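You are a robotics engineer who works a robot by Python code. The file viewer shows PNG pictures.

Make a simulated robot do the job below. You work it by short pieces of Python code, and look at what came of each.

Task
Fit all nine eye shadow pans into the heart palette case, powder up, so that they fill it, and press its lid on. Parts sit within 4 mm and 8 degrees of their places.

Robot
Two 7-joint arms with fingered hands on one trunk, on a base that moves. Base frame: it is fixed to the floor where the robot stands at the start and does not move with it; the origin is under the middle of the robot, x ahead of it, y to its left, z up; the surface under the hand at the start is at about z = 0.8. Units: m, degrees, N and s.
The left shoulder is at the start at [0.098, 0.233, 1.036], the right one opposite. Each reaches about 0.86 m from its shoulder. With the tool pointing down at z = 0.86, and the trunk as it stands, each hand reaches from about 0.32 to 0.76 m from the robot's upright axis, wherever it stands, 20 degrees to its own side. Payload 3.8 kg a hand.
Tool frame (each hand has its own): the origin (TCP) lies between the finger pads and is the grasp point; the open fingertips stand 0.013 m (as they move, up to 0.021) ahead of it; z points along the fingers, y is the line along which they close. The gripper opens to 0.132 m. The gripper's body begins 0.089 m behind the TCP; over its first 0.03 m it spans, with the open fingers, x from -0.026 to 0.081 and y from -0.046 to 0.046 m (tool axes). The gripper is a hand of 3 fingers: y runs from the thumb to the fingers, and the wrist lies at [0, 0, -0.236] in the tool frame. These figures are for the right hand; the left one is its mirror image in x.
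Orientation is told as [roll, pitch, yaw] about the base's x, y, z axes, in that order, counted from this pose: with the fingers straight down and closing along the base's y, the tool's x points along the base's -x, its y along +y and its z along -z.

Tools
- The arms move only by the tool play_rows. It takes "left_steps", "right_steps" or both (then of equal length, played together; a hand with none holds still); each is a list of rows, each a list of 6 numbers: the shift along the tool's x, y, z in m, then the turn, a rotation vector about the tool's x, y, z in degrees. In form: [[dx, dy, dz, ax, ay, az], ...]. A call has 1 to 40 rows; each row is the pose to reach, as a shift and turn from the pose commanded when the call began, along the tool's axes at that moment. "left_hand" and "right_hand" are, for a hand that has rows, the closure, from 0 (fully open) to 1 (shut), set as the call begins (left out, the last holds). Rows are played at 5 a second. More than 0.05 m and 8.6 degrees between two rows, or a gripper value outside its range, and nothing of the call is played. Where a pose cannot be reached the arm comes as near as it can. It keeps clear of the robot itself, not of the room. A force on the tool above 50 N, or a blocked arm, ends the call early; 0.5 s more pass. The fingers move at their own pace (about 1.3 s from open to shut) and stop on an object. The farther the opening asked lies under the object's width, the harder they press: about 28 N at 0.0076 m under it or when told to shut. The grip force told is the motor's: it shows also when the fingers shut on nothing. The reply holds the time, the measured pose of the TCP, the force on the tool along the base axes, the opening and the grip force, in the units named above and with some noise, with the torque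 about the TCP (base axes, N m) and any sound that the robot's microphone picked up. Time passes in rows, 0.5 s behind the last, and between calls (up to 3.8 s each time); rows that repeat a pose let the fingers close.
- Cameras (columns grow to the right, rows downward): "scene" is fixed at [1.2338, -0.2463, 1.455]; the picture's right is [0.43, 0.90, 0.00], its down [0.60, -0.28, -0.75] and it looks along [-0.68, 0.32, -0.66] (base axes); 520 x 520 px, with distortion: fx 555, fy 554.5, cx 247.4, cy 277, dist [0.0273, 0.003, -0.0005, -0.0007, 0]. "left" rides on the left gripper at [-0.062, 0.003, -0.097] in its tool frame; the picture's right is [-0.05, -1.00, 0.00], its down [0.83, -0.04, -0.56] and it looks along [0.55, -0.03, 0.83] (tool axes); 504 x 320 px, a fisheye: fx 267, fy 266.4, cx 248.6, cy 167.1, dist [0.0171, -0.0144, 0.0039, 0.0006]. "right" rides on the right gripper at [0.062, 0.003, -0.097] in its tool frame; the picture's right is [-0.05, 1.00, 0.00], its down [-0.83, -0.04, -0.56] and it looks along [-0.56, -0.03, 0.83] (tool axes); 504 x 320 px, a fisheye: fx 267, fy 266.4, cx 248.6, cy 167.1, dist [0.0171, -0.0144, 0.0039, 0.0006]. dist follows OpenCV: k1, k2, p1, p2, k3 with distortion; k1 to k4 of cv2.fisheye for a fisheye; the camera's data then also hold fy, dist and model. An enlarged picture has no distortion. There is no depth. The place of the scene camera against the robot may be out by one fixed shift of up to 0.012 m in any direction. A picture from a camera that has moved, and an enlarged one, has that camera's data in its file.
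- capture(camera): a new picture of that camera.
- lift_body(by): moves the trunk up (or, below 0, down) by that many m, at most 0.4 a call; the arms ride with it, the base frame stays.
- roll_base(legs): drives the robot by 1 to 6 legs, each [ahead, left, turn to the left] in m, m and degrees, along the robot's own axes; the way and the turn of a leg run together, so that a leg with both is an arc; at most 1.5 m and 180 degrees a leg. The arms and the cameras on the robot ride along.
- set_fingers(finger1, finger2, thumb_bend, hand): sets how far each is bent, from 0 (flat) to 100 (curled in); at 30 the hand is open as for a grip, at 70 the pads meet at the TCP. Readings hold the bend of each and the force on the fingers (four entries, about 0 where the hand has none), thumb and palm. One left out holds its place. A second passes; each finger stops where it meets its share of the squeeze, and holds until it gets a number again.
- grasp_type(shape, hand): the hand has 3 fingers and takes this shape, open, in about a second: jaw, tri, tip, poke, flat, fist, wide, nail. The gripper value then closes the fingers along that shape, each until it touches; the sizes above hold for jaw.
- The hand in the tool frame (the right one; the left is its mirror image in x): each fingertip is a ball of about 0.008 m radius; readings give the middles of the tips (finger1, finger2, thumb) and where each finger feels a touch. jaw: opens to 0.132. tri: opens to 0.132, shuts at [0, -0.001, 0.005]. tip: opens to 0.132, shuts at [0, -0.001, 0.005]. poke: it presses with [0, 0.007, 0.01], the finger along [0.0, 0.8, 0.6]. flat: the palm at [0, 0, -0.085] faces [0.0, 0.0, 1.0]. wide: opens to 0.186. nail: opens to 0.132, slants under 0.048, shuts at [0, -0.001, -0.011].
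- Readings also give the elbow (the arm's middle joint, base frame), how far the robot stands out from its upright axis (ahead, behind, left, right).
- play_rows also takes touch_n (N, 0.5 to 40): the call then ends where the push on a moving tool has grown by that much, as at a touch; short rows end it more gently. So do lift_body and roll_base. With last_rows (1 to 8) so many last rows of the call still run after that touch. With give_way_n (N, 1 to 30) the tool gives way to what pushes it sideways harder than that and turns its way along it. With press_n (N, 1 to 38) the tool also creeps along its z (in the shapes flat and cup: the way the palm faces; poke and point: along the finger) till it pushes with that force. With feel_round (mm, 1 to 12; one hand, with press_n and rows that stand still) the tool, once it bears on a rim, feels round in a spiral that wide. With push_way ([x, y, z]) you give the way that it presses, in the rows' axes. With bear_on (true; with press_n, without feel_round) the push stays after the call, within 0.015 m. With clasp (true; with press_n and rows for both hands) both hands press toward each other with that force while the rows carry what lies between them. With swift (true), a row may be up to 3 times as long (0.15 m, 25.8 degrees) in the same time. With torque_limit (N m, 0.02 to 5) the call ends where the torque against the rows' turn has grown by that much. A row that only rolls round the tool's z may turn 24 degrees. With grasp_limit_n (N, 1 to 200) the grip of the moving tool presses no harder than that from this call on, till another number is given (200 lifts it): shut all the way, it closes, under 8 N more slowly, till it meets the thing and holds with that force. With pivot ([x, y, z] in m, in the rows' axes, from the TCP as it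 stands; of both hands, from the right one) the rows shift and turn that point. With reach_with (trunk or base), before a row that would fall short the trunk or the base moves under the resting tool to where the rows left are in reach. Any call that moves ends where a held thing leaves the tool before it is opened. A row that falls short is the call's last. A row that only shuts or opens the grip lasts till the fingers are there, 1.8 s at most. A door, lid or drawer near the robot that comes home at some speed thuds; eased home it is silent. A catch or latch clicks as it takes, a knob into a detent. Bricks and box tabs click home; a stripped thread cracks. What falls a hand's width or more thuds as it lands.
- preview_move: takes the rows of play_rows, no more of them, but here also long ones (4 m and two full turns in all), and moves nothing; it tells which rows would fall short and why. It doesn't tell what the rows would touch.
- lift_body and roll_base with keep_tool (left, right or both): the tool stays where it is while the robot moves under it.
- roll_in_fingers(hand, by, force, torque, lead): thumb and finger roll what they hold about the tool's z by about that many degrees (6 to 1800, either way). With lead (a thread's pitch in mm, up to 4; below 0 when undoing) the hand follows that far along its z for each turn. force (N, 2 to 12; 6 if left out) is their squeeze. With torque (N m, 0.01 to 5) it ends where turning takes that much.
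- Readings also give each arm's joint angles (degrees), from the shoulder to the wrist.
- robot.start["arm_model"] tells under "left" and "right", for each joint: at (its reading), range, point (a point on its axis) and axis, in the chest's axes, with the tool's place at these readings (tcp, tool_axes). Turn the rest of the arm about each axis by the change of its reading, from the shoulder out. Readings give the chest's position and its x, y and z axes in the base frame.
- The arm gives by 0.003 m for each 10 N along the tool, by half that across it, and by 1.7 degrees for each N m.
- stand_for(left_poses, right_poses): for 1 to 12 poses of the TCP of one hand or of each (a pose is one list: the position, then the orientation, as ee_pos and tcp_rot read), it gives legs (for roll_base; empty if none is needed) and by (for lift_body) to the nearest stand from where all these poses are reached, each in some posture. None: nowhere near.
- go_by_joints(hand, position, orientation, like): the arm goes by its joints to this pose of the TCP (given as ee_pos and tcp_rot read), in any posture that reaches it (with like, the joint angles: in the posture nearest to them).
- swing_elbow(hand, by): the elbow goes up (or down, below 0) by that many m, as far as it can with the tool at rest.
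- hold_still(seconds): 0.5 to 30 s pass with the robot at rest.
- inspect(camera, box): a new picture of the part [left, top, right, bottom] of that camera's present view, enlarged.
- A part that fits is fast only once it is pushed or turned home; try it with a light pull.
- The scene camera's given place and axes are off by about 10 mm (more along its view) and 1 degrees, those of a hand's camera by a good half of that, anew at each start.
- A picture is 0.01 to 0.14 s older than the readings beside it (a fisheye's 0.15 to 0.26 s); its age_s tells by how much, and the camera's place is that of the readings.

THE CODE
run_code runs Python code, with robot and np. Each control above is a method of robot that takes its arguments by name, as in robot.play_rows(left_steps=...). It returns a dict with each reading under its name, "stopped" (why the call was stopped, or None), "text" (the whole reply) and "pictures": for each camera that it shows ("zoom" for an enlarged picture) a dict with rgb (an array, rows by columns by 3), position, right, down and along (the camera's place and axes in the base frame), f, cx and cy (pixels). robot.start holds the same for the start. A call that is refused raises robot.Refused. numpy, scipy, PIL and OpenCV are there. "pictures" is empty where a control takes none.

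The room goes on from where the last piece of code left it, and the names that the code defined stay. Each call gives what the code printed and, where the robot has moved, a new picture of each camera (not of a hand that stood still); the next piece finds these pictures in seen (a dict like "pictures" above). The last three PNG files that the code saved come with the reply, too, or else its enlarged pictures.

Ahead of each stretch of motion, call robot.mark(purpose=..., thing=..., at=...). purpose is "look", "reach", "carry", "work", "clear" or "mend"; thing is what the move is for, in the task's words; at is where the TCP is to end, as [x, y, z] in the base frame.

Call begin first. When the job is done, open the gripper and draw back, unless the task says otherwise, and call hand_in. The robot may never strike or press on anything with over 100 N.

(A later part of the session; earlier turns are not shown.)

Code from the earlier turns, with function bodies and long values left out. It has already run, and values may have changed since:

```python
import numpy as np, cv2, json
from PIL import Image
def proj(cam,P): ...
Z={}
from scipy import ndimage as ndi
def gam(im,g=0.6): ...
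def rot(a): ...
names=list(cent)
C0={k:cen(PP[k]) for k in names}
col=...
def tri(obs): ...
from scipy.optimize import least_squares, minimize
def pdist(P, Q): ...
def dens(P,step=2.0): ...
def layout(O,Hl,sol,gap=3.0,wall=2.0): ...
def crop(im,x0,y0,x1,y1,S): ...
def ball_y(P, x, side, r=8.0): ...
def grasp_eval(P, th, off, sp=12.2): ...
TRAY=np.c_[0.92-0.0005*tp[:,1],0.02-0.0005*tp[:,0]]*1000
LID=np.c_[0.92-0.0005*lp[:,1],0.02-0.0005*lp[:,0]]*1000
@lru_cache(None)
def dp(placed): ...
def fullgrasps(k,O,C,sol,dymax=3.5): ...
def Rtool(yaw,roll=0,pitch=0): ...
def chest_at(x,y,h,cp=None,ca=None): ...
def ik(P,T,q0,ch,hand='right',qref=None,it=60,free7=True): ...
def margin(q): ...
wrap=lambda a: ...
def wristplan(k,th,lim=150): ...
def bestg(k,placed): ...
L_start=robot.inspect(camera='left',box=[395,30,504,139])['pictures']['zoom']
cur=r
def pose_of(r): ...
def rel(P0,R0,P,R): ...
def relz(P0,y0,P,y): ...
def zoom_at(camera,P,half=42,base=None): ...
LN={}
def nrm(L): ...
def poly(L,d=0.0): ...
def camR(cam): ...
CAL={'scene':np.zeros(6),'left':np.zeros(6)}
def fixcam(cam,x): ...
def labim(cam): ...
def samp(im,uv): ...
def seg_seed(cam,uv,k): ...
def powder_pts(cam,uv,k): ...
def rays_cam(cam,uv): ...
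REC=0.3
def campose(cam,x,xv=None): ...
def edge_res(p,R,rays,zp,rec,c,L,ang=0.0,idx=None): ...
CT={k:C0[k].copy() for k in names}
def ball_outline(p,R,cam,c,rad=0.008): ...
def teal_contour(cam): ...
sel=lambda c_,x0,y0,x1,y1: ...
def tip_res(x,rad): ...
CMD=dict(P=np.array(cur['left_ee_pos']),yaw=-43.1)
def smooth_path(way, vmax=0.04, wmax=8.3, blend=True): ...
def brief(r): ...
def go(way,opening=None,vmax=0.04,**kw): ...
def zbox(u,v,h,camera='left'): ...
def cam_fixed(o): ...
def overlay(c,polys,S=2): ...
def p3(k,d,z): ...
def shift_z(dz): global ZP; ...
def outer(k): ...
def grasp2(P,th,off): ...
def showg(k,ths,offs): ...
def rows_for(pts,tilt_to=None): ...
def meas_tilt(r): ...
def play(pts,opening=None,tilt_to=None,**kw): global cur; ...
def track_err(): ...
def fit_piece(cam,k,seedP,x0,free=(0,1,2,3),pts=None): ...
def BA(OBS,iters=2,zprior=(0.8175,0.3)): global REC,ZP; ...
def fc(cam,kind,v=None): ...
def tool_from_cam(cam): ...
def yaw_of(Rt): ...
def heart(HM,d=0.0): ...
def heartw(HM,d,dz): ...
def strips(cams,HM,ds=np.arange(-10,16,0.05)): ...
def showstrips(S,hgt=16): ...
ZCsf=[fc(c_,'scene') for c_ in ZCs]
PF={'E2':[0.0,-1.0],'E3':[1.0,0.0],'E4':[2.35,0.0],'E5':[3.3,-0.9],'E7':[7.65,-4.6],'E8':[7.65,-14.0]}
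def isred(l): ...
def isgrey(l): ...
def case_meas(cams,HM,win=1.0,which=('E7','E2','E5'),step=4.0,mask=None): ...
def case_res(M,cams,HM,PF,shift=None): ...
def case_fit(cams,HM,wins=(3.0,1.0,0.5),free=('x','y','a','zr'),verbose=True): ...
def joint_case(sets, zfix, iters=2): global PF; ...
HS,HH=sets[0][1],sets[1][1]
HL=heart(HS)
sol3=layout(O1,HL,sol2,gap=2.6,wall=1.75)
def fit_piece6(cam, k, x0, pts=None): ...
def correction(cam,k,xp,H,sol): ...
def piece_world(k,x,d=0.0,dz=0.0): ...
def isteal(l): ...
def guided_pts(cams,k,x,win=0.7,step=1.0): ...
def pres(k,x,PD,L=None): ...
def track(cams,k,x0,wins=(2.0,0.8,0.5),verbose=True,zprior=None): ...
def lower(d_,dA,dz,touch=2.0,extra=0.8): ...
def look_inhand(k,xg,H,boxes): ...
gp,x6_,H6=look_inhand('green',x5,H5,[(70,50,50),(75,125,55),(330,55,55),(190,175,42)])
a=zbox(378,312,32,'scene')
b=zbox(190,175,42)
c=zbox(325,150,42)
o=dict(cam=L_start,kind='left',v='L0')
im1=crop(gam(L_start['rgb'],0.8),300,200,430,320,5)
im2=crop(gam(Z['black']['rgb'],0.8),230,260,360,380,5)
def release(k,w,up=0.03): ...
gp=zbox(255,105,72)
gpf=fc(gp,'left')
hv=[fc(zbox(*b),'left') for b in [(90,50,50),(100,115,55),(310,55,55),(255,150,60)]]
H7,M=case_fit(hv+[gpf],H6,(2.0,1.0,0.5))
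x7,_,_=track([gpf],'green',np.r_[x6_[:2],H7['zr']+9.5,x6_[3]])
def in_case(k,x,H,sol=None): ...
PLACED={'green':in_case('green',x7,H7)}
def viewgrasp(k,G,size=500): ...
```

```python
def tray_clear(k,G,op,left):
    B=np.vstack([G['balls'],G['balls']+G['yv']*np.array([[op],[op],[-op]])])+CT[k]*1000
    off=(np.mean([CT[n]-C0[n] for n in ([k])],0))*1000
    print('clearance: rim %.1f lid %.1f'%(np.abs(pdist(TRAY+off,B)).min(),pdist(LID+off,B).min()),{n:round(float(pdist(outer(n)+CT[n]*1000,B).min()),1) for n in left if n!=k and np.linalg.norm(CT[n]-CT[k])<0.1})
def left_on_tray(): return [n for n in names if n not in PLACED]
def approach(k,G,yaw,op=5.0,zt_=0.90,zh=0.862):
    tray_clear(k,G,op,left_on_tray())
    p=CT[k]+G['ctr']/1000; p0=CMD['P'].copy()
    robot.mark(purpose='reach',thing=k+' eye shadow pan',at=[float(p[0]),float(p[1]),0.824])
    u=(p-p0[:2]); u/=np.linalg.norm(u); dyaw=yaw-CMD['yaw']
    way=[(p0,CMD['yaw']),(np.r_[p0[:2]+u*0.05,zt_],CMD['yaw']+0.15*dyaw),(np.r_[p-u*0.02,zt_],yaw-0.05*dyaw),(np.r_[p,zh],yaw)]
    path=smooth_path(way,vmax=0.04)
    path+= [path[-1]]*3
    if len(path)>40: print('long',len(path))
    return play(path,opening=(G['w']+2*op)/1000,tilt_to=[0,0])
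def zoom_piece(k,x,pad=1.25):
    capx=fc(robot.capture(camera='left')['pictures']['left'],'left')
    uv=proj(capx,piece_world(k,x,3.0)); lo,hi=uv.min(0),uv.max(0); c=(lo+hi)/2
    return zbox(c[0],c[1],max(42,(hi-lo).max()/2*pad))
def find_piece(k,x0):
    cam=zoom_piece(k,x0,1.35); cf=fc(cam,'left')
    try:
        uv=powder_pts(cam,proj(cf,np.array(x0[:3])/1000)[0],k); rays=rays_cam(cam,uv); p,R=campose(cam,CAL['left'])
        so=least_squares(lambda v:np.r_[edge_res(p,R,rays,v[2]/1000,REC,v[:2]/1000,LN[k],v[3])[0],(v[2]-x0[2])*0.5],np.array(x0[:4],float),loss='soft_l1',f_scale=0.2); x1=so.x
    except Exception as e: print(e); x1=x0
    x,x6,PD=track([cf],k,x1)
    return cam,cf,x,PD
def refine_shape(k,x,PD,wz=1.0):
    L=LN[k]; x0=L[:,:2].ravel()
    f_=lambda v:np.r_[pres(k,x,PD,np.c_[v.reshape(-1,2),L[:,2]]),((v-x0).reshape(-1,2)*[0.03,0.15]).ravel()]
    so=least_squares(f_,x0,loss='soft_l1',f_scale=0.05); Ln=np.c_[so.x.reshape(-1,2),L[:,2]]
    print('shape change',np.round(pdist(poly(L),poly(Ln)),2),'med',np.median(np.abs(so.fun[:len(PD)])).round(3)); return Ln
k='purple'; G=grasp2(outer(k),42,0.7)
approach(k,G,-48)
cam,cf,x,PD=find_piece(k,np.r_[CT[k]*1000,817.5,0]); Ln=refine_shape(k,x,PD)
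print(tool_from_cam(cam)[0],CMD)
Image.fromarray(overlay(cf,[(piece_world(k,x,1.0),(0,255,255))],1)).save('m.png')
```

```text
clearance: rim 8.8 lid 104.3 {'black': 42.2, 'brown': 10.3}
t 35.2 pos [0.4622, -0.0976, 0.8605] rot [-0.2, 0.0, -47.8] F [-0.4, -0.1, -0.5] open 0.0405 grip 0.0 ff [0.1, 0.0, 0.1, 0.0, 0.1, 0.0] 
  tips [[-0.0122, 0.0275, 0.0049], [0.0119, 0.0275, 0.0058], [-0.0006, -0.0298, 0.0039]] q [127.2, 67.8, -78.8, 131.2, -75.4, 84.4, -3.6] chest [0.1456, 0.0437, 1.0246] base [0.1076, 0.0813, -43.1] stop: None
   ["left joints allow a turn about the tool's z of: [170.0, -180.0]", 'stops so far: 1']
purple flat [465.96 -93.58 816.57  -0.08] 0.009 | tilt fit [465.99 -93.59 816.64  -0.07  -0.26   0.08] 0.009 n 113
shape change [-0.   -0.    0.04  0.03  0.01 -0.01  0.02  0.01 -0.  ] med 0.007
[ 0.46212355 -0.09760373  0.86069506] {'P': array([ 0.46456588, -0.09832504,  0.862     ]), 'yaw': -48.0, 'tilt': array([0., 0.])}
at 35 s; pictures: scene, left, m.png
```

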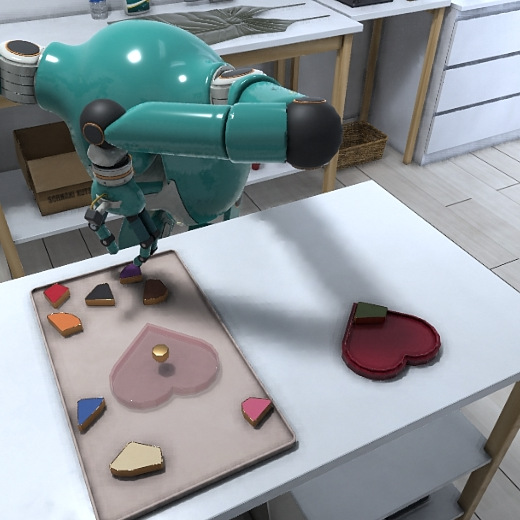

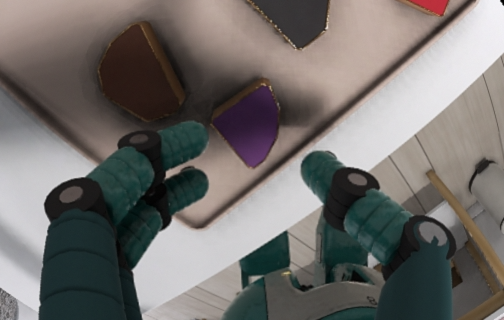

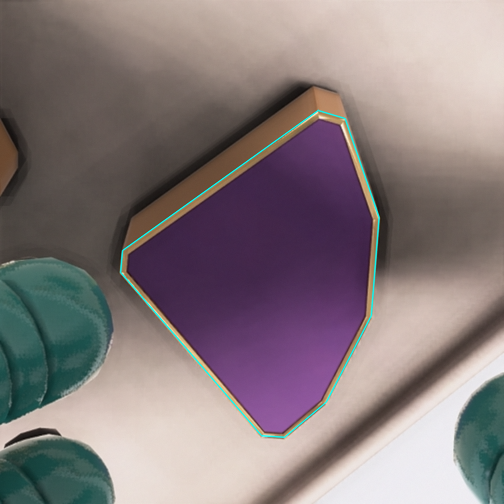

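```python
LN[k]=Ln; xk=x.copy(); camk=cam
cb=zoom_piece('brown',np.r_[CT['brown']*1000+xk[:2]-CT[k]*1000,xk[2],0],1.1); cbf=fc(cb,'left')
xb,_,PDb=track([cbf],'brown',np.r_[CT['brown']*1000+xk[:2]-CT[k]*1000,xk[2],0],wins=(1.2,0.8,0.6),zprior=xk[2])
Lb=refine_shape('brown',xb,PDb)
Image.fromarray(overlay(dict(cbf,rgb=gam(cbf['rgb'],0.8)),[(piece_world('brown',xb,0.0),(0,255,255)),(piece_world('brown',xb,1.0),(255,0,0))],2)).save('b.png')
def descend_grip(k,G,cam,x,depth=6.8,opening=None,force=9):
    Pt,Rt=tool_from_cam(cam)
    want=x[:2]+rot(x[3])@(G['ctr']+0.4*G['yv']); dA=wrap(G['th']+x[3]-90-yaw_of(Rt))
    d=np.r_[want/1000-Pt[:2],(x[2]+depth)/1000-Pt[2]]; print('descend',(d*1000).round(1),'turn %.2f'%dA)
    p=CMD['P']+d; yw=CMD['yaw']+dA
    path=smooth_path([(CMD['P'],CMD['yaw']),(p+[0,0,0.018],yw),(p,yw)],vmax=0.014)
    r=play(path+[path[-1]],opening=opening)
    if r['stopped'] or abs(r['left_ft_force'][2])>2.0 or max(r['left_finger forces'])>0.8: print('CONTACT BEFORE CLOSING'); return None
    r=play([path[-1]]*2,opening=0.0,grasp_limit_n=force)
    print([l for l in r['text'].split('\n') if 'touch' in l]); return r
def inhand(k,x0,depth=6.8):
    cam=zbox(255,148,80); Pt,Rt=tool_from_cam(cam); cf=fc(cam,'left')
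    x,x6,PD=track([cf],k,np.r_[x0[:2],Pt[2]*1000-depth,x0[3]])
    print('pan top below TCP %.1f'%(Pt[2]*1000-x[2])); return cam,cf,x,PD
descend_grip(k,G,camk,xk,opening=0.0365)
cam,cf,x,PD=inhand(k,xk)
Image.fromarray(overlay(cf,[(piece_world(k,x,1.0),(0,255,255))],1)).save('m.png')
```

```text
brown flat [530.58 -72.09 815.39  -0.29] 0.022 | tilt fit [530.57 -72.14 815.49  -0.24  -0.09   0.16] 0.019 n 143
shape change [0.01 0.09 0.11 0.23 0.21 0.08 0.12 0.05 0.07 0.   0.  ] med 0.015
descend [  1.8   1.2 -37.3] turn -0.00
t 36.7 pos [0.4652, -0.0988, 0.8221] rot [-0.2, 0.0, -47.9] F [-1.0, -0.5, 0.4] open 0.0361 grip 0.1 ff [0.3, 0.1, 0.0, 0.1, 0.1, 0.0] 
  tips [[-0.0118, 0.0256, 0.0061], [0.0118, 0.027, 0.0049], [0.0005, -0.0271, 0.0048]] q [122.4, 66.8, -81.2, 132.1, -81.9, 81.8, -2.8] chest [0.1456, 0.0437, 1.0246] base [0.1076, 0.0813, -43.1] stop: None
   ["left joints allow a turn about the tool's z of: [170.0, -170.0]", 'stops so far: 1']
t 37.9 pos [0.4654, -0.0988, 0.8222] rot [-0.2, -0.1, -47.8] F [0.0, 1.0, -0.2] open 0.0264 grip 9.0 ff [3.3, 3.8, 0.0, 0.1, 7.3, 0.0] 
  tips [[-0.0119, 0.0191, 0.0042], [0.013, 0.0224, 0.0046], [-0.0002, -0.022, 0.004]] q [122.4, 66.9, -81.2, 132.2, -81.9, 81.8, -2.8] chest [0.1456, 0.0438, 1.0246] base [0.1076, 0.0813, -43.1] stop: None
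   ["left joints allow a turn about the tool's z of: [170.0, -170.0]", 'stops so far: 1']
['left_touch: [[-0.0068, 0.0158, 0.0043], [0.0086, 0.0171, 0.0054], [-0.0005, -0.015, 0.0034]]']
purple flat [465.94 -92.28 817.56   0.92] 0.014 | tilt fit [465.96 -92.28 817.57   0.9   -0.13   0.09] 0.014 n 68
pan top below TCP 5.3
at 38 s; pictures: scene, left, b.png, m.png
```

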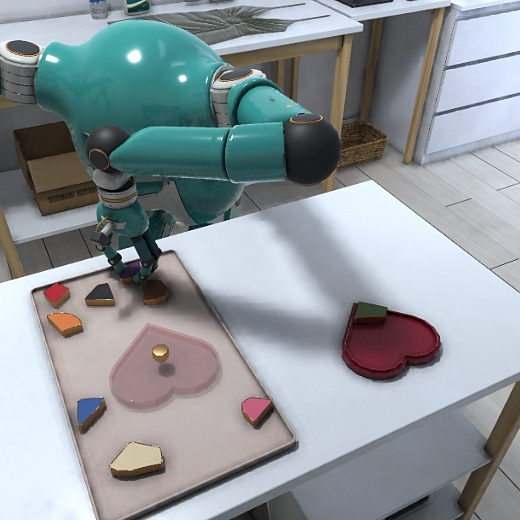

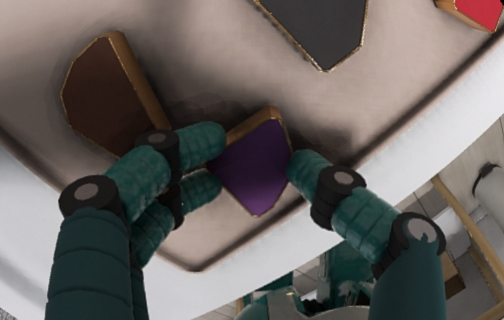

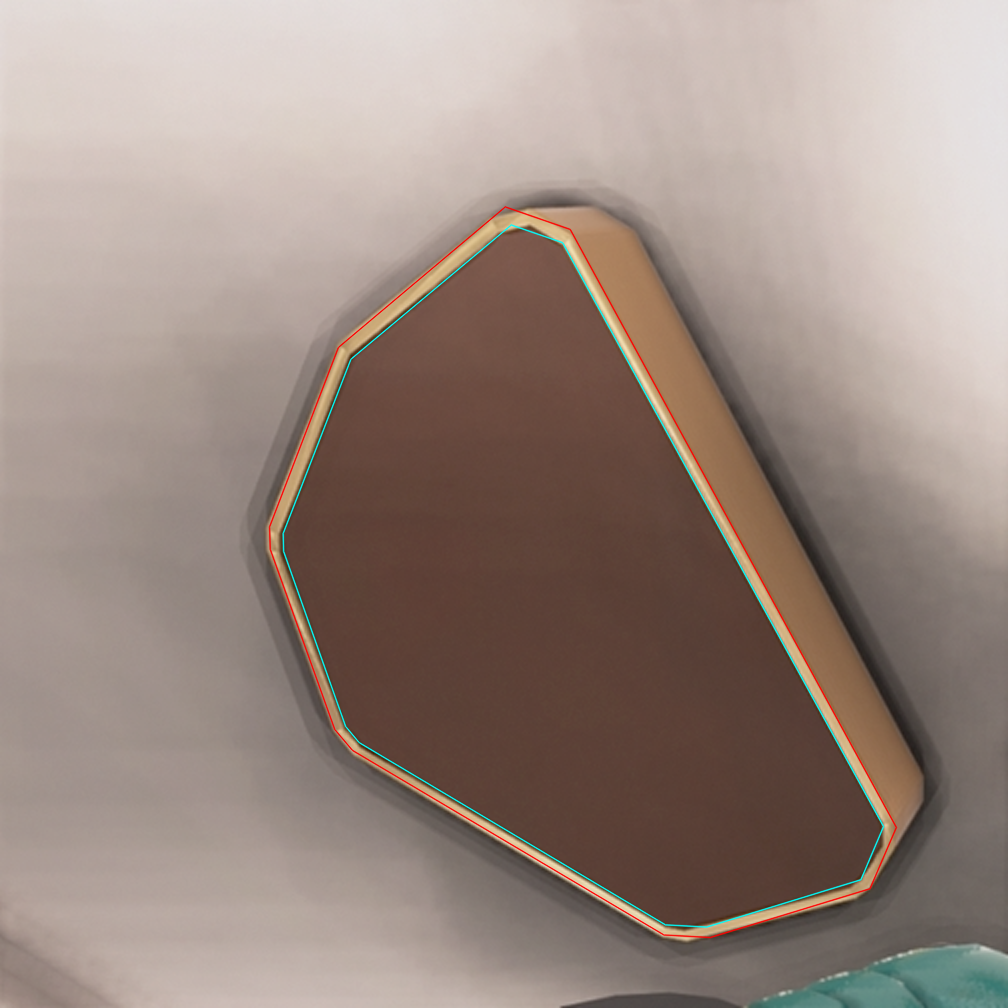

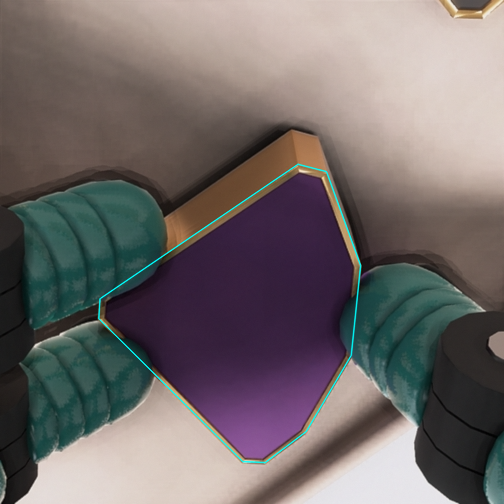

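```python
# brown outline at the known height, with its small extra facet
L=LN['brown']; i_=[i for i in range(len(L)) if L[i,2]==0 and 0<L[i,0]<60][0]
Pb=poly(L); new=np.array([[15,0,0],[53,0,0]],float); new[:,1]=(Pb@nrm(new).T).max(0)-0.4
LN['brown']=np.vstack([L[:i_],new,L[i_+1:]])
xb2=xb.copy(); xb2[2]=xk[2]
so=least_squares(lambda v:pres('brown',np.r_[v[:2],xk[2],v[2]],PDb),xb[[0,1,3]],loss='soft_l1',f_scale=0.2); xb2=np.r_[so.x[:2],xk[2],so.x[2]]
for _ in range(2):
    PDb=guided_pts([cbf],'brown',xb2,0.8,0.5); LN['brown']=refine_shape('brown',xb2,PDb)
print(LN['brown'].round(1).tolist())
O1={n:outer(n) for n in names}; sol3=layout(O1,HL,sol3,gap=2.6,wall=1.8)
HC=dict(H6); HC.update(x=771.1,y=224.5,a=0.64,zr=817.3)
def case_zooms(H,half=50,maxn=9):
    capx=fc(robot.capture(camera='left')['pictures']['left'],'left')
    Pw=heartw(H,4.0,-2.0); D=dens(Pw[:,:2]*1000,4)/1000; uv=proj(capx,np.c_[D,np.full(len(D),Pw[0,2])])
    uv=uv[(uv[:,0]>6)&(uv[:,0]<498)&(uv[:,1]>6)&(uv[:,1]<314)]
    lab=labim(capx); red=ndi.binary_dilation(isred(lab),iterations=3)
    uv=uv[red[uv[:,1].astype(int),uv[:,0].astype(int)]]; out=[]
    while len(uv)>2 and len(out)<maxn:
        cs=np.c_[np.clip(uv[:,0],half,504-half),np.clip(uv[:,1],half,320-half)]
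        cov=(np.abs(uv[None]-cs[:,None]).max(-1)<half-5); j=cov.sum(1).argmax()
        if cov[j].sum()<2: break
        out.append(fc(zbox(cs[j,0],cs[j,1],half),'left')); uv=uv[~cov[j]]
    return out
def carry(k,cam,x,D,zh=0.852,zt_=0.90,q=None):
    Pt,Rt=tool_from_cam(cam); q=sol3[k] if q is None else q
    D=D+wrap(HC['a']+q[0]-x[3]-D)
    tc=np.array([HC['x'],HC['y']])+rot(HC['a'])@q[1:]
    xy=(tc+rot(D)@(Pt[:2]*1000-x[:2]))/1000; yw=CMD['yaw']+D; p0=CMD['P'].copy(); y0=CMD['yaw']
    robot.mark(purpose='carry',thing=k+' eye shadow pan',at=[float(xy[0]),float(xy[1]),0.833])
    u=xy-p0[:2]; u/=np.linalg.norm(u)
    way=[(p0,y0),(p0+[0,0,0.035],y0),(np.r_[p0[:2]+u*0.05,zt_],y0+0.12*D),(np.r_[xy-u*0.015,zt_-0.01],yw-0.04*D),(np.r_[xy,zh],yw)]
    path=smooth_path(way,vmax=0.036); path+=[path[-1]]*3; print(len(path),'rows')
    if len(path)>40:
        play(path[:38]); play(path[38:])
    else: play(path)
    return (Pt,Rt,x)
def measure(k,held,wins=(3.5,2.0,1.0,0.5),H0_=None,show=True):
    Pt0,Rt0,x0=held
    cam=zbox(255,148,80); cf=fc(cam,'left'); Pt,Rt=tool_from_cam(cam); dy=wrap(yaw_of(Rt)-yaw_of(Rt0))
    xg=np.r_[(Rt@Rt0.T@(x0[:3]/1000-Pt0)+Pt)*1000,x0[3]+dy]
    x,x6,PD=track([cf],k,xg,wins=(1.5,0.7,0.5)); print('moved in the hand',(x-xg).round(2))
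    H=dict(HC if H0_ is None else H0_); hv=case_zooms(H)
    H,M=case_fit(hv,H,wins)
    W_=fc(zbox(252,160,160),'left'); polys=[(heartw(H,*PF['E2']),(0,255,255)),(heartw(H,*PF['E7']),(0,0,255)),(piece_world(k,x,1.0),(255,255,0))]
    for n,q in PLACED.items(): polys.append((piece_world(n,case2world(q,H),1.0),(0,255,0)))
    if show: Image.fromarray(overlay(dict(W_,rgb=gam(W_['rgb'],0.75)),polys,2)).save('m.png')
    return cam,x,H,hv,(Pt,Rt,x)
def case2world(q,H,over=7.65): return np.r_[np.array([H['x'],H['y']])+rot(H['a'])@q[1:],H['zr']+over,H['a']+q[0]]
held=carry(k,cam,x,188.5)
cam,x,H,hv,held=measure(k,held); correction(cam,k,x,H,sol3)
```

```text
shape change [ 0.   -0.11 -0.11 -0.01  0.16  0.01  0.02 -0.14 -0.15 -0.    0.    0.  ] med 0.016
shape change [ 0.    0.01  0.01  0.    0.12  0.    0.01  0.01 -0.01  0.01 -0.    0.  ] med 0.015
[[-171.5, 17.7, 1.0], [-138.3, 25.3, 0.0], [-120.1, 26.7, 1.0], [-80.8, 31.0, 0.0], [-23.9, 18.0, 1.0], [14.6, 27.2, 0.0], [52.8, 26.1, 0.0], [75.6, 20.7, 1.0], [96.2, 18.3, 1.0], [116.7, 19.2, 0.0], [135.9, 18.0, 1.0], [161.9, 19.7, 0.0]]
{'black-red': 1.27, 'black-brown': 1.36, 'black-blue': 1.23, 'black-green': 1.23, 'brown-red': 1.2, 'brown-orange': 1.27, 'brown-pink': 1.25, 'blue-brown': 1.76, 'blue-orange': 1.26, 'cream-red': 1.19, 'cream-purple': 1.3, 'cream-green': 1.32, 'cream-pink': 1.8, 'green-red': 3.23, 'pink-red': 1.33, 'pink-purple': 1.29}
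{'red': 19.18, 'black': 0.25, 'purple': 0.41, 'brown': 0.44, 'orange': 0.42, 'blue': 0.45, 'cream': 0.42, 'green': 0.54, 'pink': 0.23}
30 rows
t 44.0 pos [0.8186, 0.282, 0.8483] rot [-0.1, -0.2, 140.6] F [1.2, -0.2, -0.3] open 0.0263 grip 9.4 ff [3.7, 4.5, 0.0, 0.1, 7.3, 0.0] 
  tips [[-0.0119, 0.0191, 0.0042], [0.0122, 0.0208, 0.0051], [-0.0002, -0.022, 0.004]] q [115.3, 121.8, -96.0, 87.3, -73.7, 82.6, 82.8] chest [0.1461, 0.0445, 1.0265] base [0.1076, 0.0813, -43.1] stop: None
   ["left joints allow a turn about the tool's z of: [250.0, -90.0]", 'stops so far: 1']
purple flat [ 816.9   276.22  842.93 -170.68] 0.006 | tilt fit [ 816.88  276.23  842.98 -170.66    0.03    0.07] 0.008 n 90
moved in the hand [ 0.09 -0.12 -0.16 -0.06]
case {'x': 772.2, 'y': 222.24, 'a': 0.56, 'zr': 817.4} sd [0.15 0.53 0.14 0.27] n 27 med 0.016 segs [0, 6, 7, 9, 10]
shift [ 1.29 -3.82] turn 0.20 pan top over rim 25.5
at 44 s; pictures: scene, left, m.png
```

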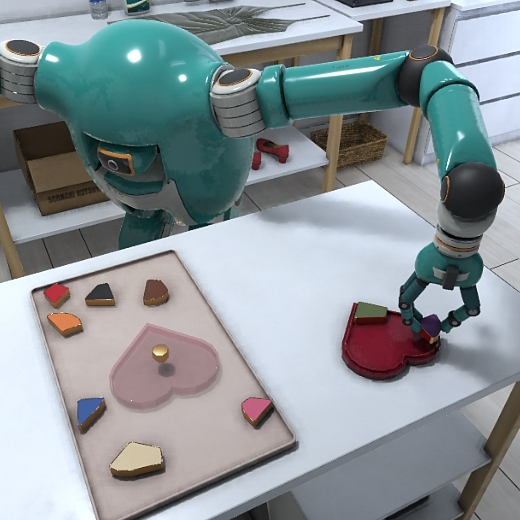

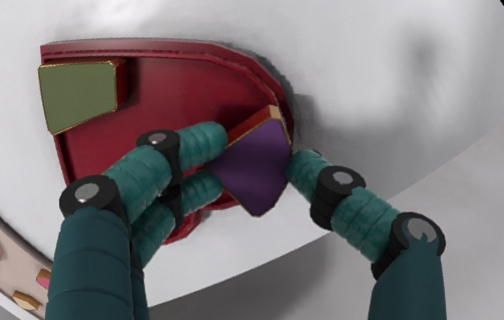

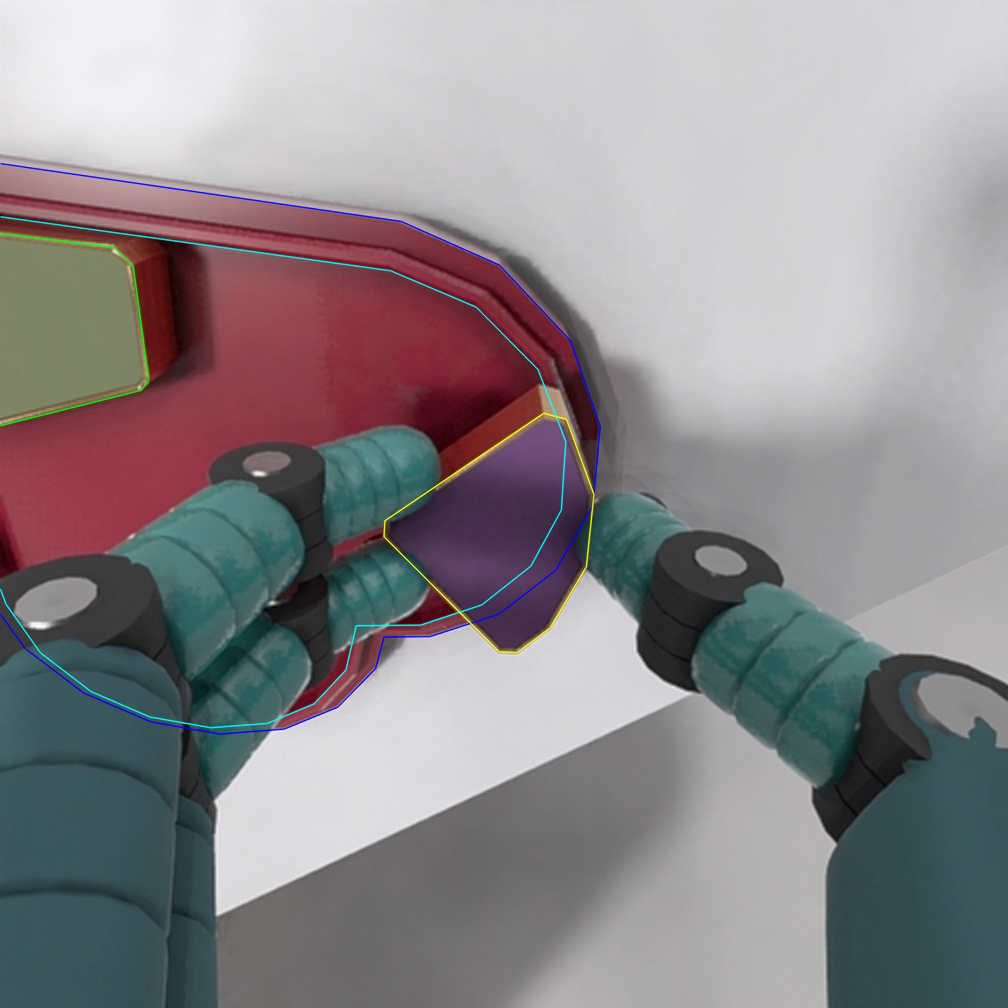

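```python
def isgrey(l): return (np.hypot(l[...,1],l[...,2])<11)&(l[...,0]>22)
RANGES={'E7':(0.03,0.8),'E2':(0.15,9),'E5':(-9,-0.12),'E4':(1.25,9),'E8':(-9,-0.03)}
def case_meas(cams,HM,win=1.0,which=('E7','E2','E5'),step=4.0):
    M=[]
    for ci,c_ in enumerate(cams):
        lab=labim(c_); Hh,Ww=lab.shape[:2]; ds=np.arange(-win-0.8,win+0.801,0.04)
        for en in which:
            Pw=heartw(HM,*PF[en]); Pn=[];info=[]
            for i in range(18):
                a,b=Pw[i],Pw[(i+1)%18]; L=np.linalg.norm(b-a)*1000; e=(b-a)/L*1000; n=np.array([e[1],-e[0],0])
                for t_ in np.linspace(3.0,L-3.0,max(2,int((L-6)/step)+1)):
                    m=a+e*t_/1000; v=m-c_['position']; sl=(v@n)/-v[2]
                    if not RANGES[en][0]<sl<RANGES[en][1]: continue
                    Pn.append(m+np.linspace(-1.2,1.2,7)[:,None,None]*e/1000+ds[None,:,None]*n/1000); info.append((i,m,n))
            if not Pn: continue
            Pn=np.array(Pn); front=((Pn[:,3,0]-c_['position'])@c_['along'])>0.02
            uv=proj(c_,Pn.reshape(-1,3)).reshape(Pn.shape[:3]+(2,))
            for j,(i,m,n) in enumerate(info):
                u=uv[j]
                if not front[j] or u.min()<1 or u[...,0].max()>Ww-2 or u[...,1].max()>Hh-2: continue
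                pr=samp(lab,u).mean(0); gl=ndi.gaussian_filter1d(pr,2.5,axis=0,order=1)
                g={'E7':-gl[:,1]+0.3*gl[:,0],'E4':-gl[:,1]+0.3*gl[:,0],'E8':-gl[:,1],'E2':gl[:,0],'E5':-gl[:,0]}[en].copy()
                g[:20]=0; g[-20:]=0; q=g.argmax()
                if q<=20 or q>=len(g)-21 or g[q]<0.35: continue
                li,lo=pr[q-14],pr[q+14]
                if en in('E7','E4','E8'):
                    if not((isred(li) or (en=='E8' and li[1]>8)) and isgrey(lo)): continue
                elif not(isred(li) and isred(lo)): continue
                dq=0.5*(g[q-1]-g[q+1])/(g[q-1]-2*g[q]+g[q+1])
                X=m+n*(ds[q]+0.04*dq)/1000
                M.append((ci,en,i,proj(c_,X)[0],X-c_['position']))
    return M
M8=case_meas(ZCsf,HS,2.0,('E8',)); 
so=least_squares(lambda v:case_res(M8,ZCsf,HS,dict(PF,E8=[PF['E7'][0],v[0]])),[-14.],loss='cauchy',f_scale=0.2); print('E8',so.x,len(M8),np.median(np.abs(so.fun))); PF['E8']=[PF['E7'][0],so.x[0]]
OVER=7.65
def case_fit2(cams,H,wins=(3.0,1.5,0.7,0.5),marks=None,verbose=True):
    H=dict(H); free=('x','y','a','zr'); marks=PLACED if marks is None else marks
    for w in wins:
        M=case_meas(cams,H,w,('E7','E8') if w>1.2 else ('E7','E2','E5','E4','E8'))
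        PDs={n:guided_pts(cams,n,case2world(q,H),min(w,2.0),2.5) for n,q in marks.items()} if w<=1.6 else {}
        PDs={n:v for n,v in PDs.items() if len(v)>8}
        x0=np.array([H[k_] for k_ in free]); wt=np.array([0.5 if m[1]=='E8' else 1 for m in M])
        def f_(x):
            h=dict(H,**dict(zip(free,x)))
            return np.concatenate([case_res(M,cams,h,PF)*wt]+[0.5*pres(n,case2world(marks[n],h),v) for n,v in PDs.items()]+[(x-x0)*0.03])
        so=least_squares(f_,x0,loss='soft_l1',f_scale=0.15); so=least_squares(f_,so.x,loss='cauchy',f_scale=max(0.08,w/6))
        H.update(zip(free,so.x))
    sd=np.sqrt(np.diag(np.linalg.inv(so.jac.T@so.jac)))*0.15
    r=case_res(M,cams,H,PF); en=np.array([m[1] for m in M])
    if verbose: print('case',{k_:round(float(H[k_]),2) for k_ in free},'sd',sd.round(2),{str(e):(int((en==e).sum()),round(float(np.median(r[en==e])),2),round(float(np.median(np.abs(r[en==e]))),2)) for e in set(en)},'segs',sorted({m[2] for m in M}),{n:(len(v),round(float(np.median(np.abs(pres(n,case2world(marks[n],H),v)))),2)) for n,v in PDs.items()})
    return H,M
case_fit=case_fit2
H2,M=case_fit2(hv,H); correction(cam,k,x,H2,sol3)
H2b,M=case_fit2(hv,H,marks={}); correction(cam,k,x,H2b,sol3)
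```

```text
E8 [-4.91608292] 20 0.1300224381534182
case {'x': 772.24, 'y': 222.18, 'a': 0.51, 'zr': 817.33} sd [0.03 0.06 0.05 0.06] {'E2': (18, 0.03, 0.04), 'E7': (5, 0.0, 0.02), 'E5': (36, -0.03, 0.03), 'E8': (35, -0.01, 0.03)} segs [0, 6, 7, 8, 9, 10, 15, 16, 17] {'green': (84, 0.18)}
shift [ 1.38 -3.91] turn 0.15 pan top over rim 25.6
case {'x': 772.23, 'y': 222.11, 'a': 0.58, 'zr': 817.33} sd [0.03 0.05 0.05 0.05] {'E2': (18, 0.0, 0.01), 'E7': (10, -0.01, 0.02), 'E5': (36, -0.01, 0.02), 'E8': (34, 0.02, 0.02)} segs [0, 6, 7, 8, 9, 10, 15, 16, 17] {}
shift [ 1.3  -3.93] turn 0.22 pan top over rim 25.6
at 44 s; pictures: none, as the robot has not moved
```

```python
def lower(d_,dA,dz,touch=2.0,extra=1.5,free=4.0):
    # free: mm of free fall room in which the sideways trim is finished
    p=CMD['P'].copy(); y0=CMD['yaw']; yw=y0+dA; xy=p[:2]+d_; tot=dz+extra; path=[]
    nl=int(np.clip(np.ceil(np.linalg.norm(d_)/0.0018),1,4))
    for i in range(1,nl+1): path.append(np.r_[p[:2]+d_*i/nl,p[2]-min(free,1.0*nl)*i/nl/1000,y0+dA*i/nl])
    z=min(free,1.0*nl)
    while z<tot-1e-6:
        z=min(tot,z+(2.0 if z<dz-4.5 else 1.0)); path.append(np.r_[xy,p[2]-z/1000,yw])
    path+=[path[-1]]
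    tilt=CMD['tilt'].copy(); Pm=np.array(cur['left_ee_pos'])
    r=play(path,touch_n=touch)
    if r['stopped']:
        went=Pm[2]-r['left_ee_pos'][2]
        CMD['P']=np.r_[xy,p[2]-went]; CMD['yaw']=yw; CMD['tilt']=tilt
    print('went down %.1f of %.1f'%((Pm[2]-r['left_ee_pos'][2])*1000,dz),[l for l in r['text'].split('\n') if 'left_touch' in l]); return r
def brief(r):
    print('t',r['t'],'pos',r['left_ee_pos'],'rot',r['left_tcp_rot'],'F',r['left_ft_force'],'open',r['left_opening'],'grip',r['left_gripper_force'],'ff',r['left_finger forces'],'q',r['left_joint angles'],'stop:',r['stopped'] and r['stopped'][:90])
    extra=[l for l in r['text'].split('\n') if not any(l.startswith(p_) for p_ in ('t:','left_','right_','trunk travel','robot x','stands out','chest','at ','left joints allow','stops so far','stopped in row'))]
    if extra: print('  ',extra)
d_,dA,hgt=correction(cam,k,x,H2b,sol3)
lower(d_,dA,hgt-10.0)
cam,x,H,hv,held=measure(k,held,wins=(2.0,1.0,0.5),H0_=H2b); correction(cam,k,x,H,sol3); in_case(k,x,H)
```

```text
shift [ 1.3  -3.93] turn 0.22 pan top over rim 25.6
t 47.0 pos [0.8187, 0.2738, 0.8332] rot [-0.1, -0.1, 140.5] F [-0.3, 0.3, -0.4] open 0.0263 grip 9.2 ff [3.6, 4.5, 0.1, 0.1, 7.4, 0.0] q [114.0, 120.9, -97.2, 87.8, -73.3, 79.8, 83.3] stop: None
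went down 15.1 of 15.6 ['left_touch: [[-0.0068, 0.0155, 0.0047], [0.0083, 0.0171, 0.0048], [-0.0002, -0.0148, 0.0044]]']
purple flat [ 816.54  271.33  828.94 -170.67] 0.01 | tilt fit [ 816.53  271.33  828.95 -170.68    0.14   -0.07] 0.01 n 93
moved in the hand [-0.03  0.02  0.07  0.02]
case {'x': 770.92, 'y': 222.2, 'a': 0.55, 'zr': 817.18} sd [0.03 0.04 0.04 0.04] {'E5': (37, -0.02, 0.02), 'E4': (1, -0.36, 0.36), 'E2': (24, 0.02, 0.03), 'E7': (15, 0.0, 0.03), 'E8': (35, 0.01, 0.04)} segs [0, 5, 6, 7, 8, 9, 10, 13, 14, 15, 16, 17] {'green': (71, 0.19)}
shift [0.37 1.02] turn 0.18 pan top over rim 11.8
purple in case [-171.22   46.1    48.69] error: turn -0.18 [-0.4  -1.01] top over rim 11.76 wall gap 1.27
at 47 s; pictures: scene, left, m.png
```

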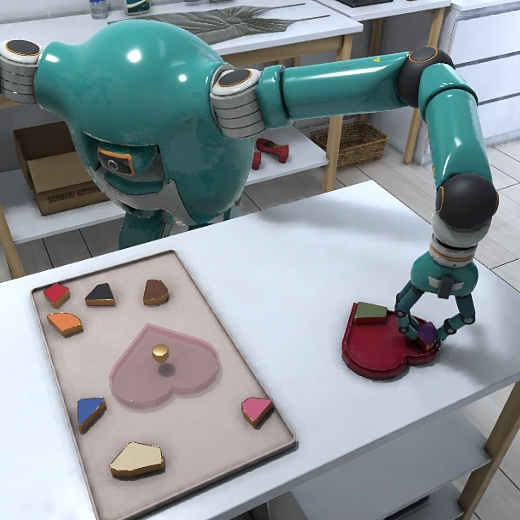

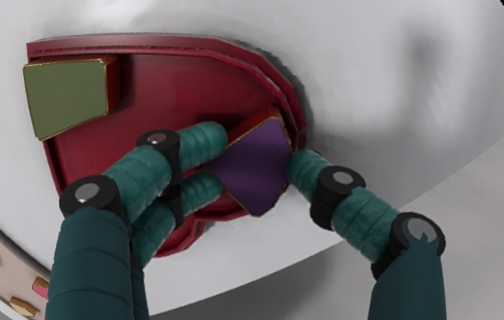

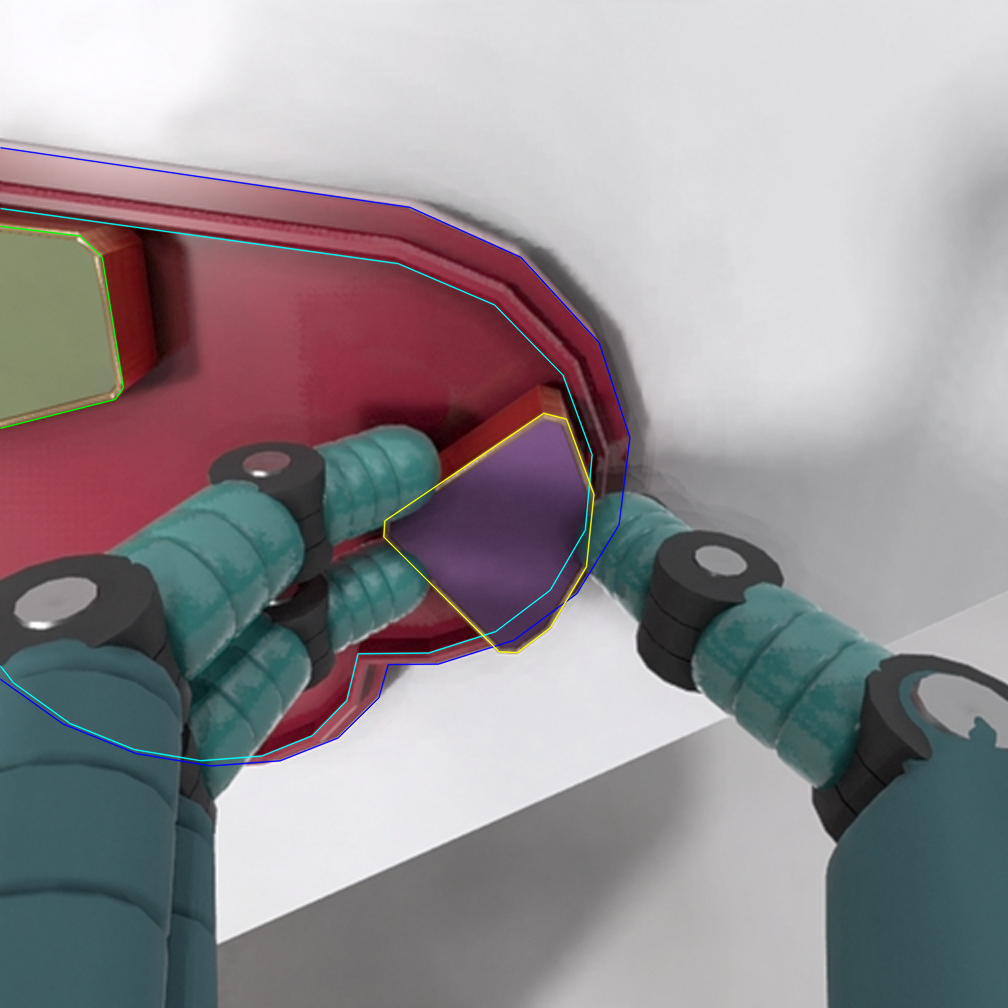

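```python
d_,dA,hgt=correction(cam,k,x,H,sol3)
lower(d_*0.9,dA,hgt-10.0,extra=2.5,free=0.5)
cam,x,H,hv,held=measure(k,held,wins=(2.0,1.0,0.5),H0_=H,show=False); in_case(k,x,H); print(CMD,held[0])
```

```text
shift [0.37 1.02] turn 0.18 pan top over rim 11.8
t 48.7 pos [0.8183, 0.2764, 0.8291] rot [-0.1, -0.1, 141.2] F [0.5, -0.6, 0.5] open 0.0263 grip 9.4 ff [4.1, 4.7, 0.0, 0.0, 7.7, 0.1] q [113.5, 120.7, -97.6, 87.6, -73.0, 79.1, 83.5] stop: stopped in row 6 (left hand): the force on the tool changed by as much as was asked; the c
went down 4.1 of 1.8 ['left_touch: [[-0.0068, 0.0152, 0.005], [0.0071, 0.0168, 0.0042], [0.0, -0.015, 0.0037]]']
purple flat [ 818.23  271.38  824.88 -170.21] 0.014 | tilt fit [ 818.31  271.34  824.74 -170.23   -0.23   -0.1 ] 0.013 n 92
moved in the hand [-0.19 -0.06  0.28 -0.05]
case {'x': 772.4, 'y': 220.99, 'a': 0.6, 'zr': 816.88} sd [0.03 0.04 0.05 0.05] {'E5': (39, -0.03, 0.03), 'E4': (2, -0.41, 0.41), 'E2': (26, 0.05, 0.06), 'E7': (14, 0.01, 0.03), 'E8': (37, -0.0, 0.03)} segs [0, 1, 5, 6, 7, 8, 9, 10, 13, 14, 15, 16, 17] {'green': (75, 0.2)}
purple in case [-170.81   46.36   49.9 ] error: turn 0.22 [-0.14  0.19] top over rim 8.00 wall gap 0.38
{'P': array([0.81923953, 0.27664384, 0.83080953]), 'yaw': np.float64(141.08793300979812), 'tilt': array([0., 0.])} [0.81891404 0.27647958 0.83002201]
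at 49 s; pictures: scene, left, 177_zoom.png, 178_zoom.png, 179_zoom.png
```

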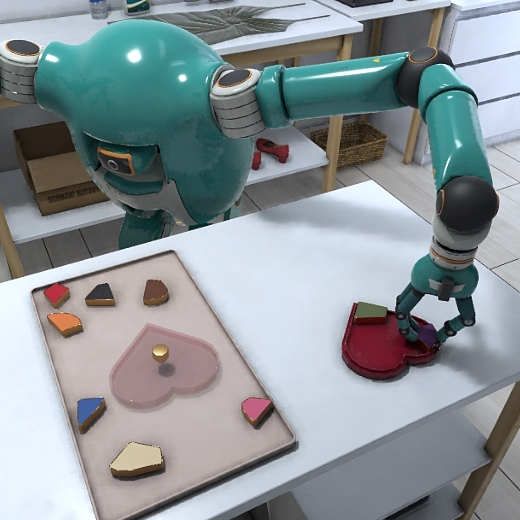

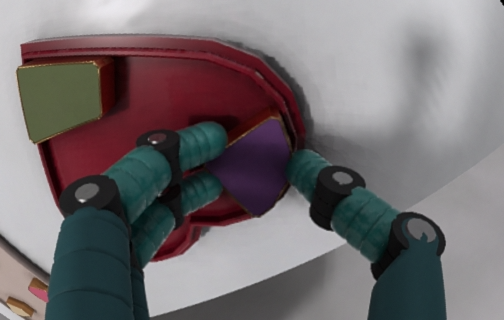

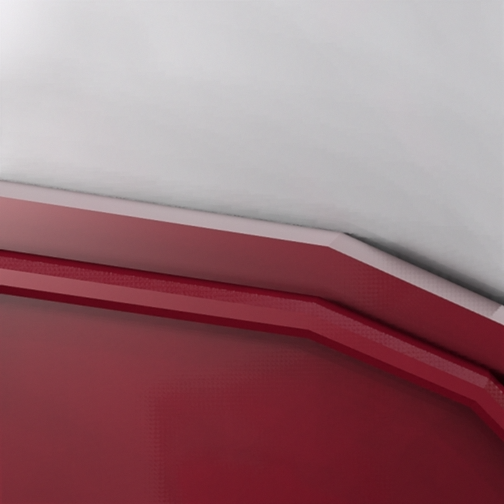

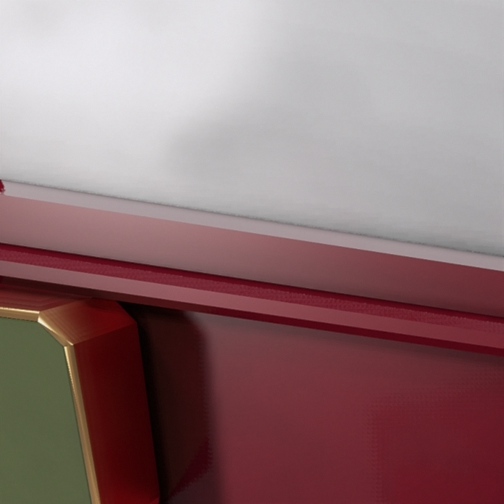

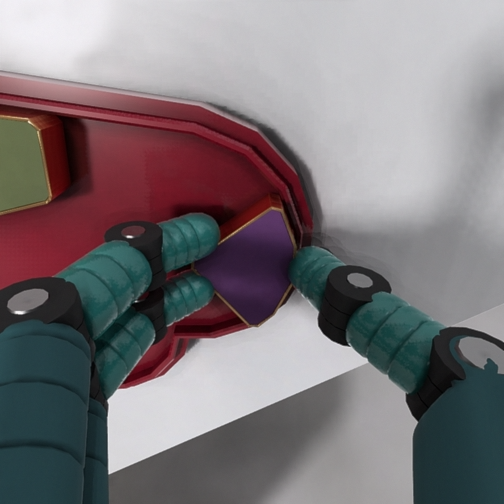

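```python
def verify(k,H0_,q0=None,others=False):
    H,_=case_fit2(case_zooms(H0_),H0_,(4.0,2.5,1.5,0.7,0.5),marks={})
    out={}
    for n in ([k]+(list(PLACED) if others else [])):
        q=(sol3[n] if q0 is None else q0) if n==k else PLACED[n]
        xg=case2world(q,H)
        try:
            cf=fc(zoom_piece(n,xg,1.15),'left'); x,x6,PD=track([cf],n,xg,wins=(2.0,0.8,0.5)); out[n]=in_case(n,x,H)
        except Exception as e: print(n,'not seen',e)
    W_=zbox(252,130,130); Image.fromarray(gam(W_['rgb'],0.75)).save('m.png')
    return out,H
release(k,0.037)
out,Hv=verify(k,H,others=True)
```

```text
t 51.2 pos [0.8196, 0.2774, 0.8602] rot [-0.1, -0.1, 141.2] F [-0.3, 0.7, 0.2] open 0.0365 grip 0.0 ff [0.0, 0.0, 0.0, 0.1, 0.1, 0.0] q [114.2, 121.4, -93.0, 86.7, -73.5, 84.4, 83.5] stop: None
case {'x': 771.1, 'y': 221.23, 'a': 0.62, 'zr': 820.51} sd [0.03 0.04 0.04 0.05] {'E2': (23, 0.01, 0.02), 'E7': (27, 0.01, 0.02), 'E5': (30, -0.01, 0.01), 'E8': (30, 0.01, 0.01)} segs [0, 6, 7, 8, 9, 10, 11, 12, 13, 16, 17] {}
purple flat [816.91 271.78 829.1  189.78] 0.011 | tilt fit [816.93 271.77 829.03 189.77  -0.09  -0.09] 0.01 n 111
purple in case [-170.84   46.35   50.06] error: turn 0.20 [-0.15  0.35] top over rim 8.59 wall gap 0.25
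green flat [739.11 223.56 828.41 -99.11] 0.02 | tilt fit [739.1  223.51 828.31 -99.11  -0.01   0.3 ] 0.007 n 149
green in case [-99.73 -31.96   2.68] error: turn 0.77 [0.18 0.38] top over rim 7.90 wall gap 0.06
at 51 s; pictures: scene, left, m.png
```

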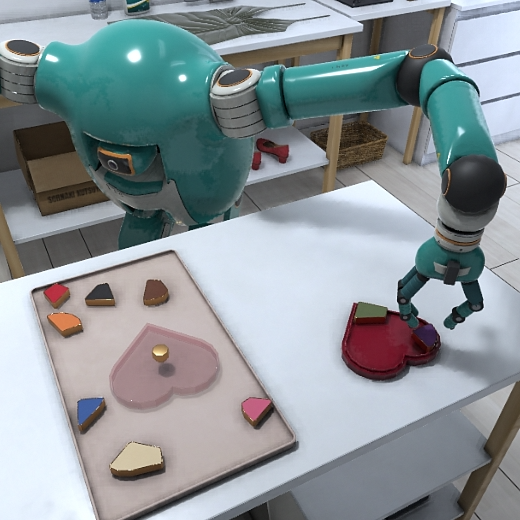

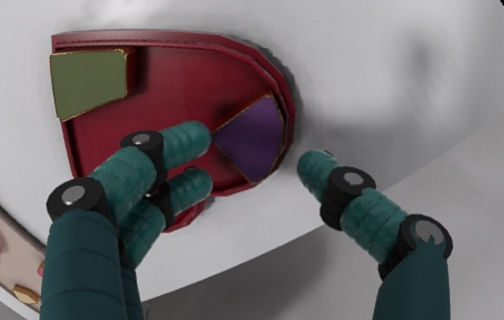

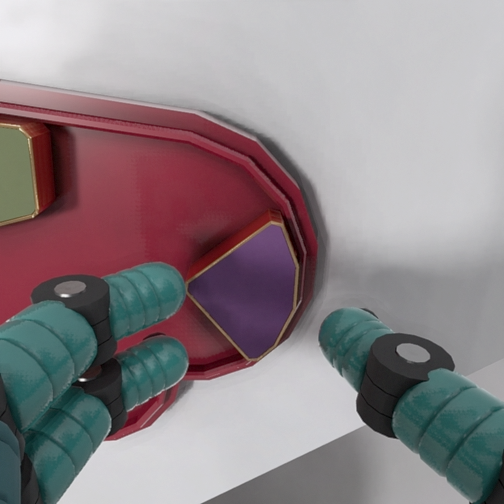

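```python
PLACED['purple']=out['purple']; PLACED['green']=(PLACED['green']+out['green'])/2; OVER=8.0
def case2world(q,H,over=None): return np.r_[np.array([H['x'],H['y']])+rot(H['a'])@q[1:],H['zr']+(OVER if over is None else over),H['a']+q[0]]
k='cream'; showg(k,(339,341,343,345),(3,4.5,6,7.5,9))
cands_=[grasp2(outer(k),th,off) for th in np.arange(338,346,0.5) for off in (6.0,6.5,7.0)]
G=min(cands_,key=lambda g:abs(g['dy'])*3+0.2*np.abs(g['ang']).max()); print(G)
def play_long(path,**kw):
    if len(path)>40:
        play(path[:len(path)//2],**kw); return play(path[len(path)//2:])
    return play(path,**kw)
def approach(k,G,yaw,op=4.0,zt_=0.895,zh=0.862):
    tray_clear(k,G,op,left_on_tray())
    p=CT[k]+G['ctr']/1000; p0=CMD['P'].copy()
    robot.mark(purpose='reach',thing=k+' eye shadow pan',at=[float(p[0]),float(p[1]),0.824])
    u=(p-p0[:2]); L=np.linalg.norm(u); u/=L; dyaw=yaw-CMD['yaw']
    way=[(p0,CMD['yaw']),(np.r_[p0[:2]+u*0.05,zt_],CMD['yaw']+0.05/L*dyaw),(np.r_[p-u*0.02,zt_],yaw-0.05*dyaw),(np.r_[p,zh],yaw)]
    path=smooth_path(way,vmax=0.04,wmax=8.5)
    path+= [path[-1]]*3; print(len(path),'rows')
    return play_long(path,opening=(G['w']+2*op)/1000,tilt_to=[0,0])
approach(k,G,G['th']-90-360)
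cam,cf,x,PD=find_piece(k,np.r_[CT[k]*1000,817.5,0]); Ln=refine_shape(k,x,PD)
print(tool_from_cam(cam)[0],CMD)
Image.fromarray(overlay(cf,[(piece_world(k,x,1.0),(0,255,255))],1)).save('m.png')
```

```text
339 3.0: dy 2.9 w 38.2 [  4 -11 -17] | 4.5: dy 2.5 w 38.8 [  4 -11 -17] | 6.0: dy 2.1 w 39.3 [  4 -11 -17] | 7.5: dy 1.7 w 39.9 [  4 -11 -17] | 9.0: dy 1.3 w 40.4 [  4 -11  -9]
341 3.0: dy 2.3 w 38.6 [  6  -9 -19] | 4.5: dy 1.9 w 39.1 [  6  -9 -19] | 6.0: dy 1.5 w 39.7 [  6  -9 -19] | 7.5: dy 1.1 w 40.2 [  6  -9 -14] | 9.0: dy 0.7 w 40.5 [ 6 -9 -3]
343 3.0: dy 1.7 w 39.0 [  8  -7 -21] | 4.5: dy 1.3 w 39.6 [  8  -7 -21] | 6.0: dy 0.9 w 40.1 [  8  -7 -19] | 7.5: dy 0.5 w 40.5 [ 8 -7 -8] | 9.0: dy 0.1 w 40.5 [ 8 -7  3]
345 3.0: dy 1.0 w 39.5 [ 10  -5 -23] | 4.5: dy 0.6 w 40.1 [ 10  -5 -23] | 6.0: dy 0.2 w 40.5 [ 10  -5 -12] | 7.5: dy -0.2 w 40.6 [10 -5 -2] | 9.0: dy -0.6 w 40.5 [10 -5  9]
{'th': np.float64(345.0), 'off': 7.0, 'dy': np.float64(-0.037661951998000376), 'ang': array([10., -5., -5.]), 'w': np.float64(40.627697549187296), 'ctr': array([-6.58583205, -5.48226488]), 'yv': array([ 0.96592583, -0.25881905]), 'balls': array([[ 17.69099166, -24.20347912],
       [ 24.09431883,  -0.45145143],
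       [-34.01255554,   1.55612067]])}
clearance: rim 38.1 lid 40.1 {}
35 rows
t 58.2 pos [0.8215, -0.2007, 0.8587] rot [-0.3, 0.1, -104.9] F [0.2, 0.4, -0.6] open 0.0486 grip 0.0 ff [0.0, 0.0, 0.0, 0.0, 0.0, 0.0] q [122.8, 43.5, -81.9, 24.3, -82.8, 94.8, -143.8] stop: None
cream flat [ 820.46 -213.58  816.75  -26.31] 0.031 | tilt fit [ 819.87 -214.29  817.95  -26.74   -0.2    -1.7 ] 0.032 n 31
shape change [ 0.07  0.   -0.    0.    0.    0.    0.    0.2  -0.01  0.13] med 0.075
[ 0.82101247 -0.19983073  0.86074647] {'P': array([ 0.8218424 , -0.20009704,  0.862     ]), 'yaw': -105.0, 'tilt': array([0., 0.])}
at 58 s; pictures: scene, left, m.png
```

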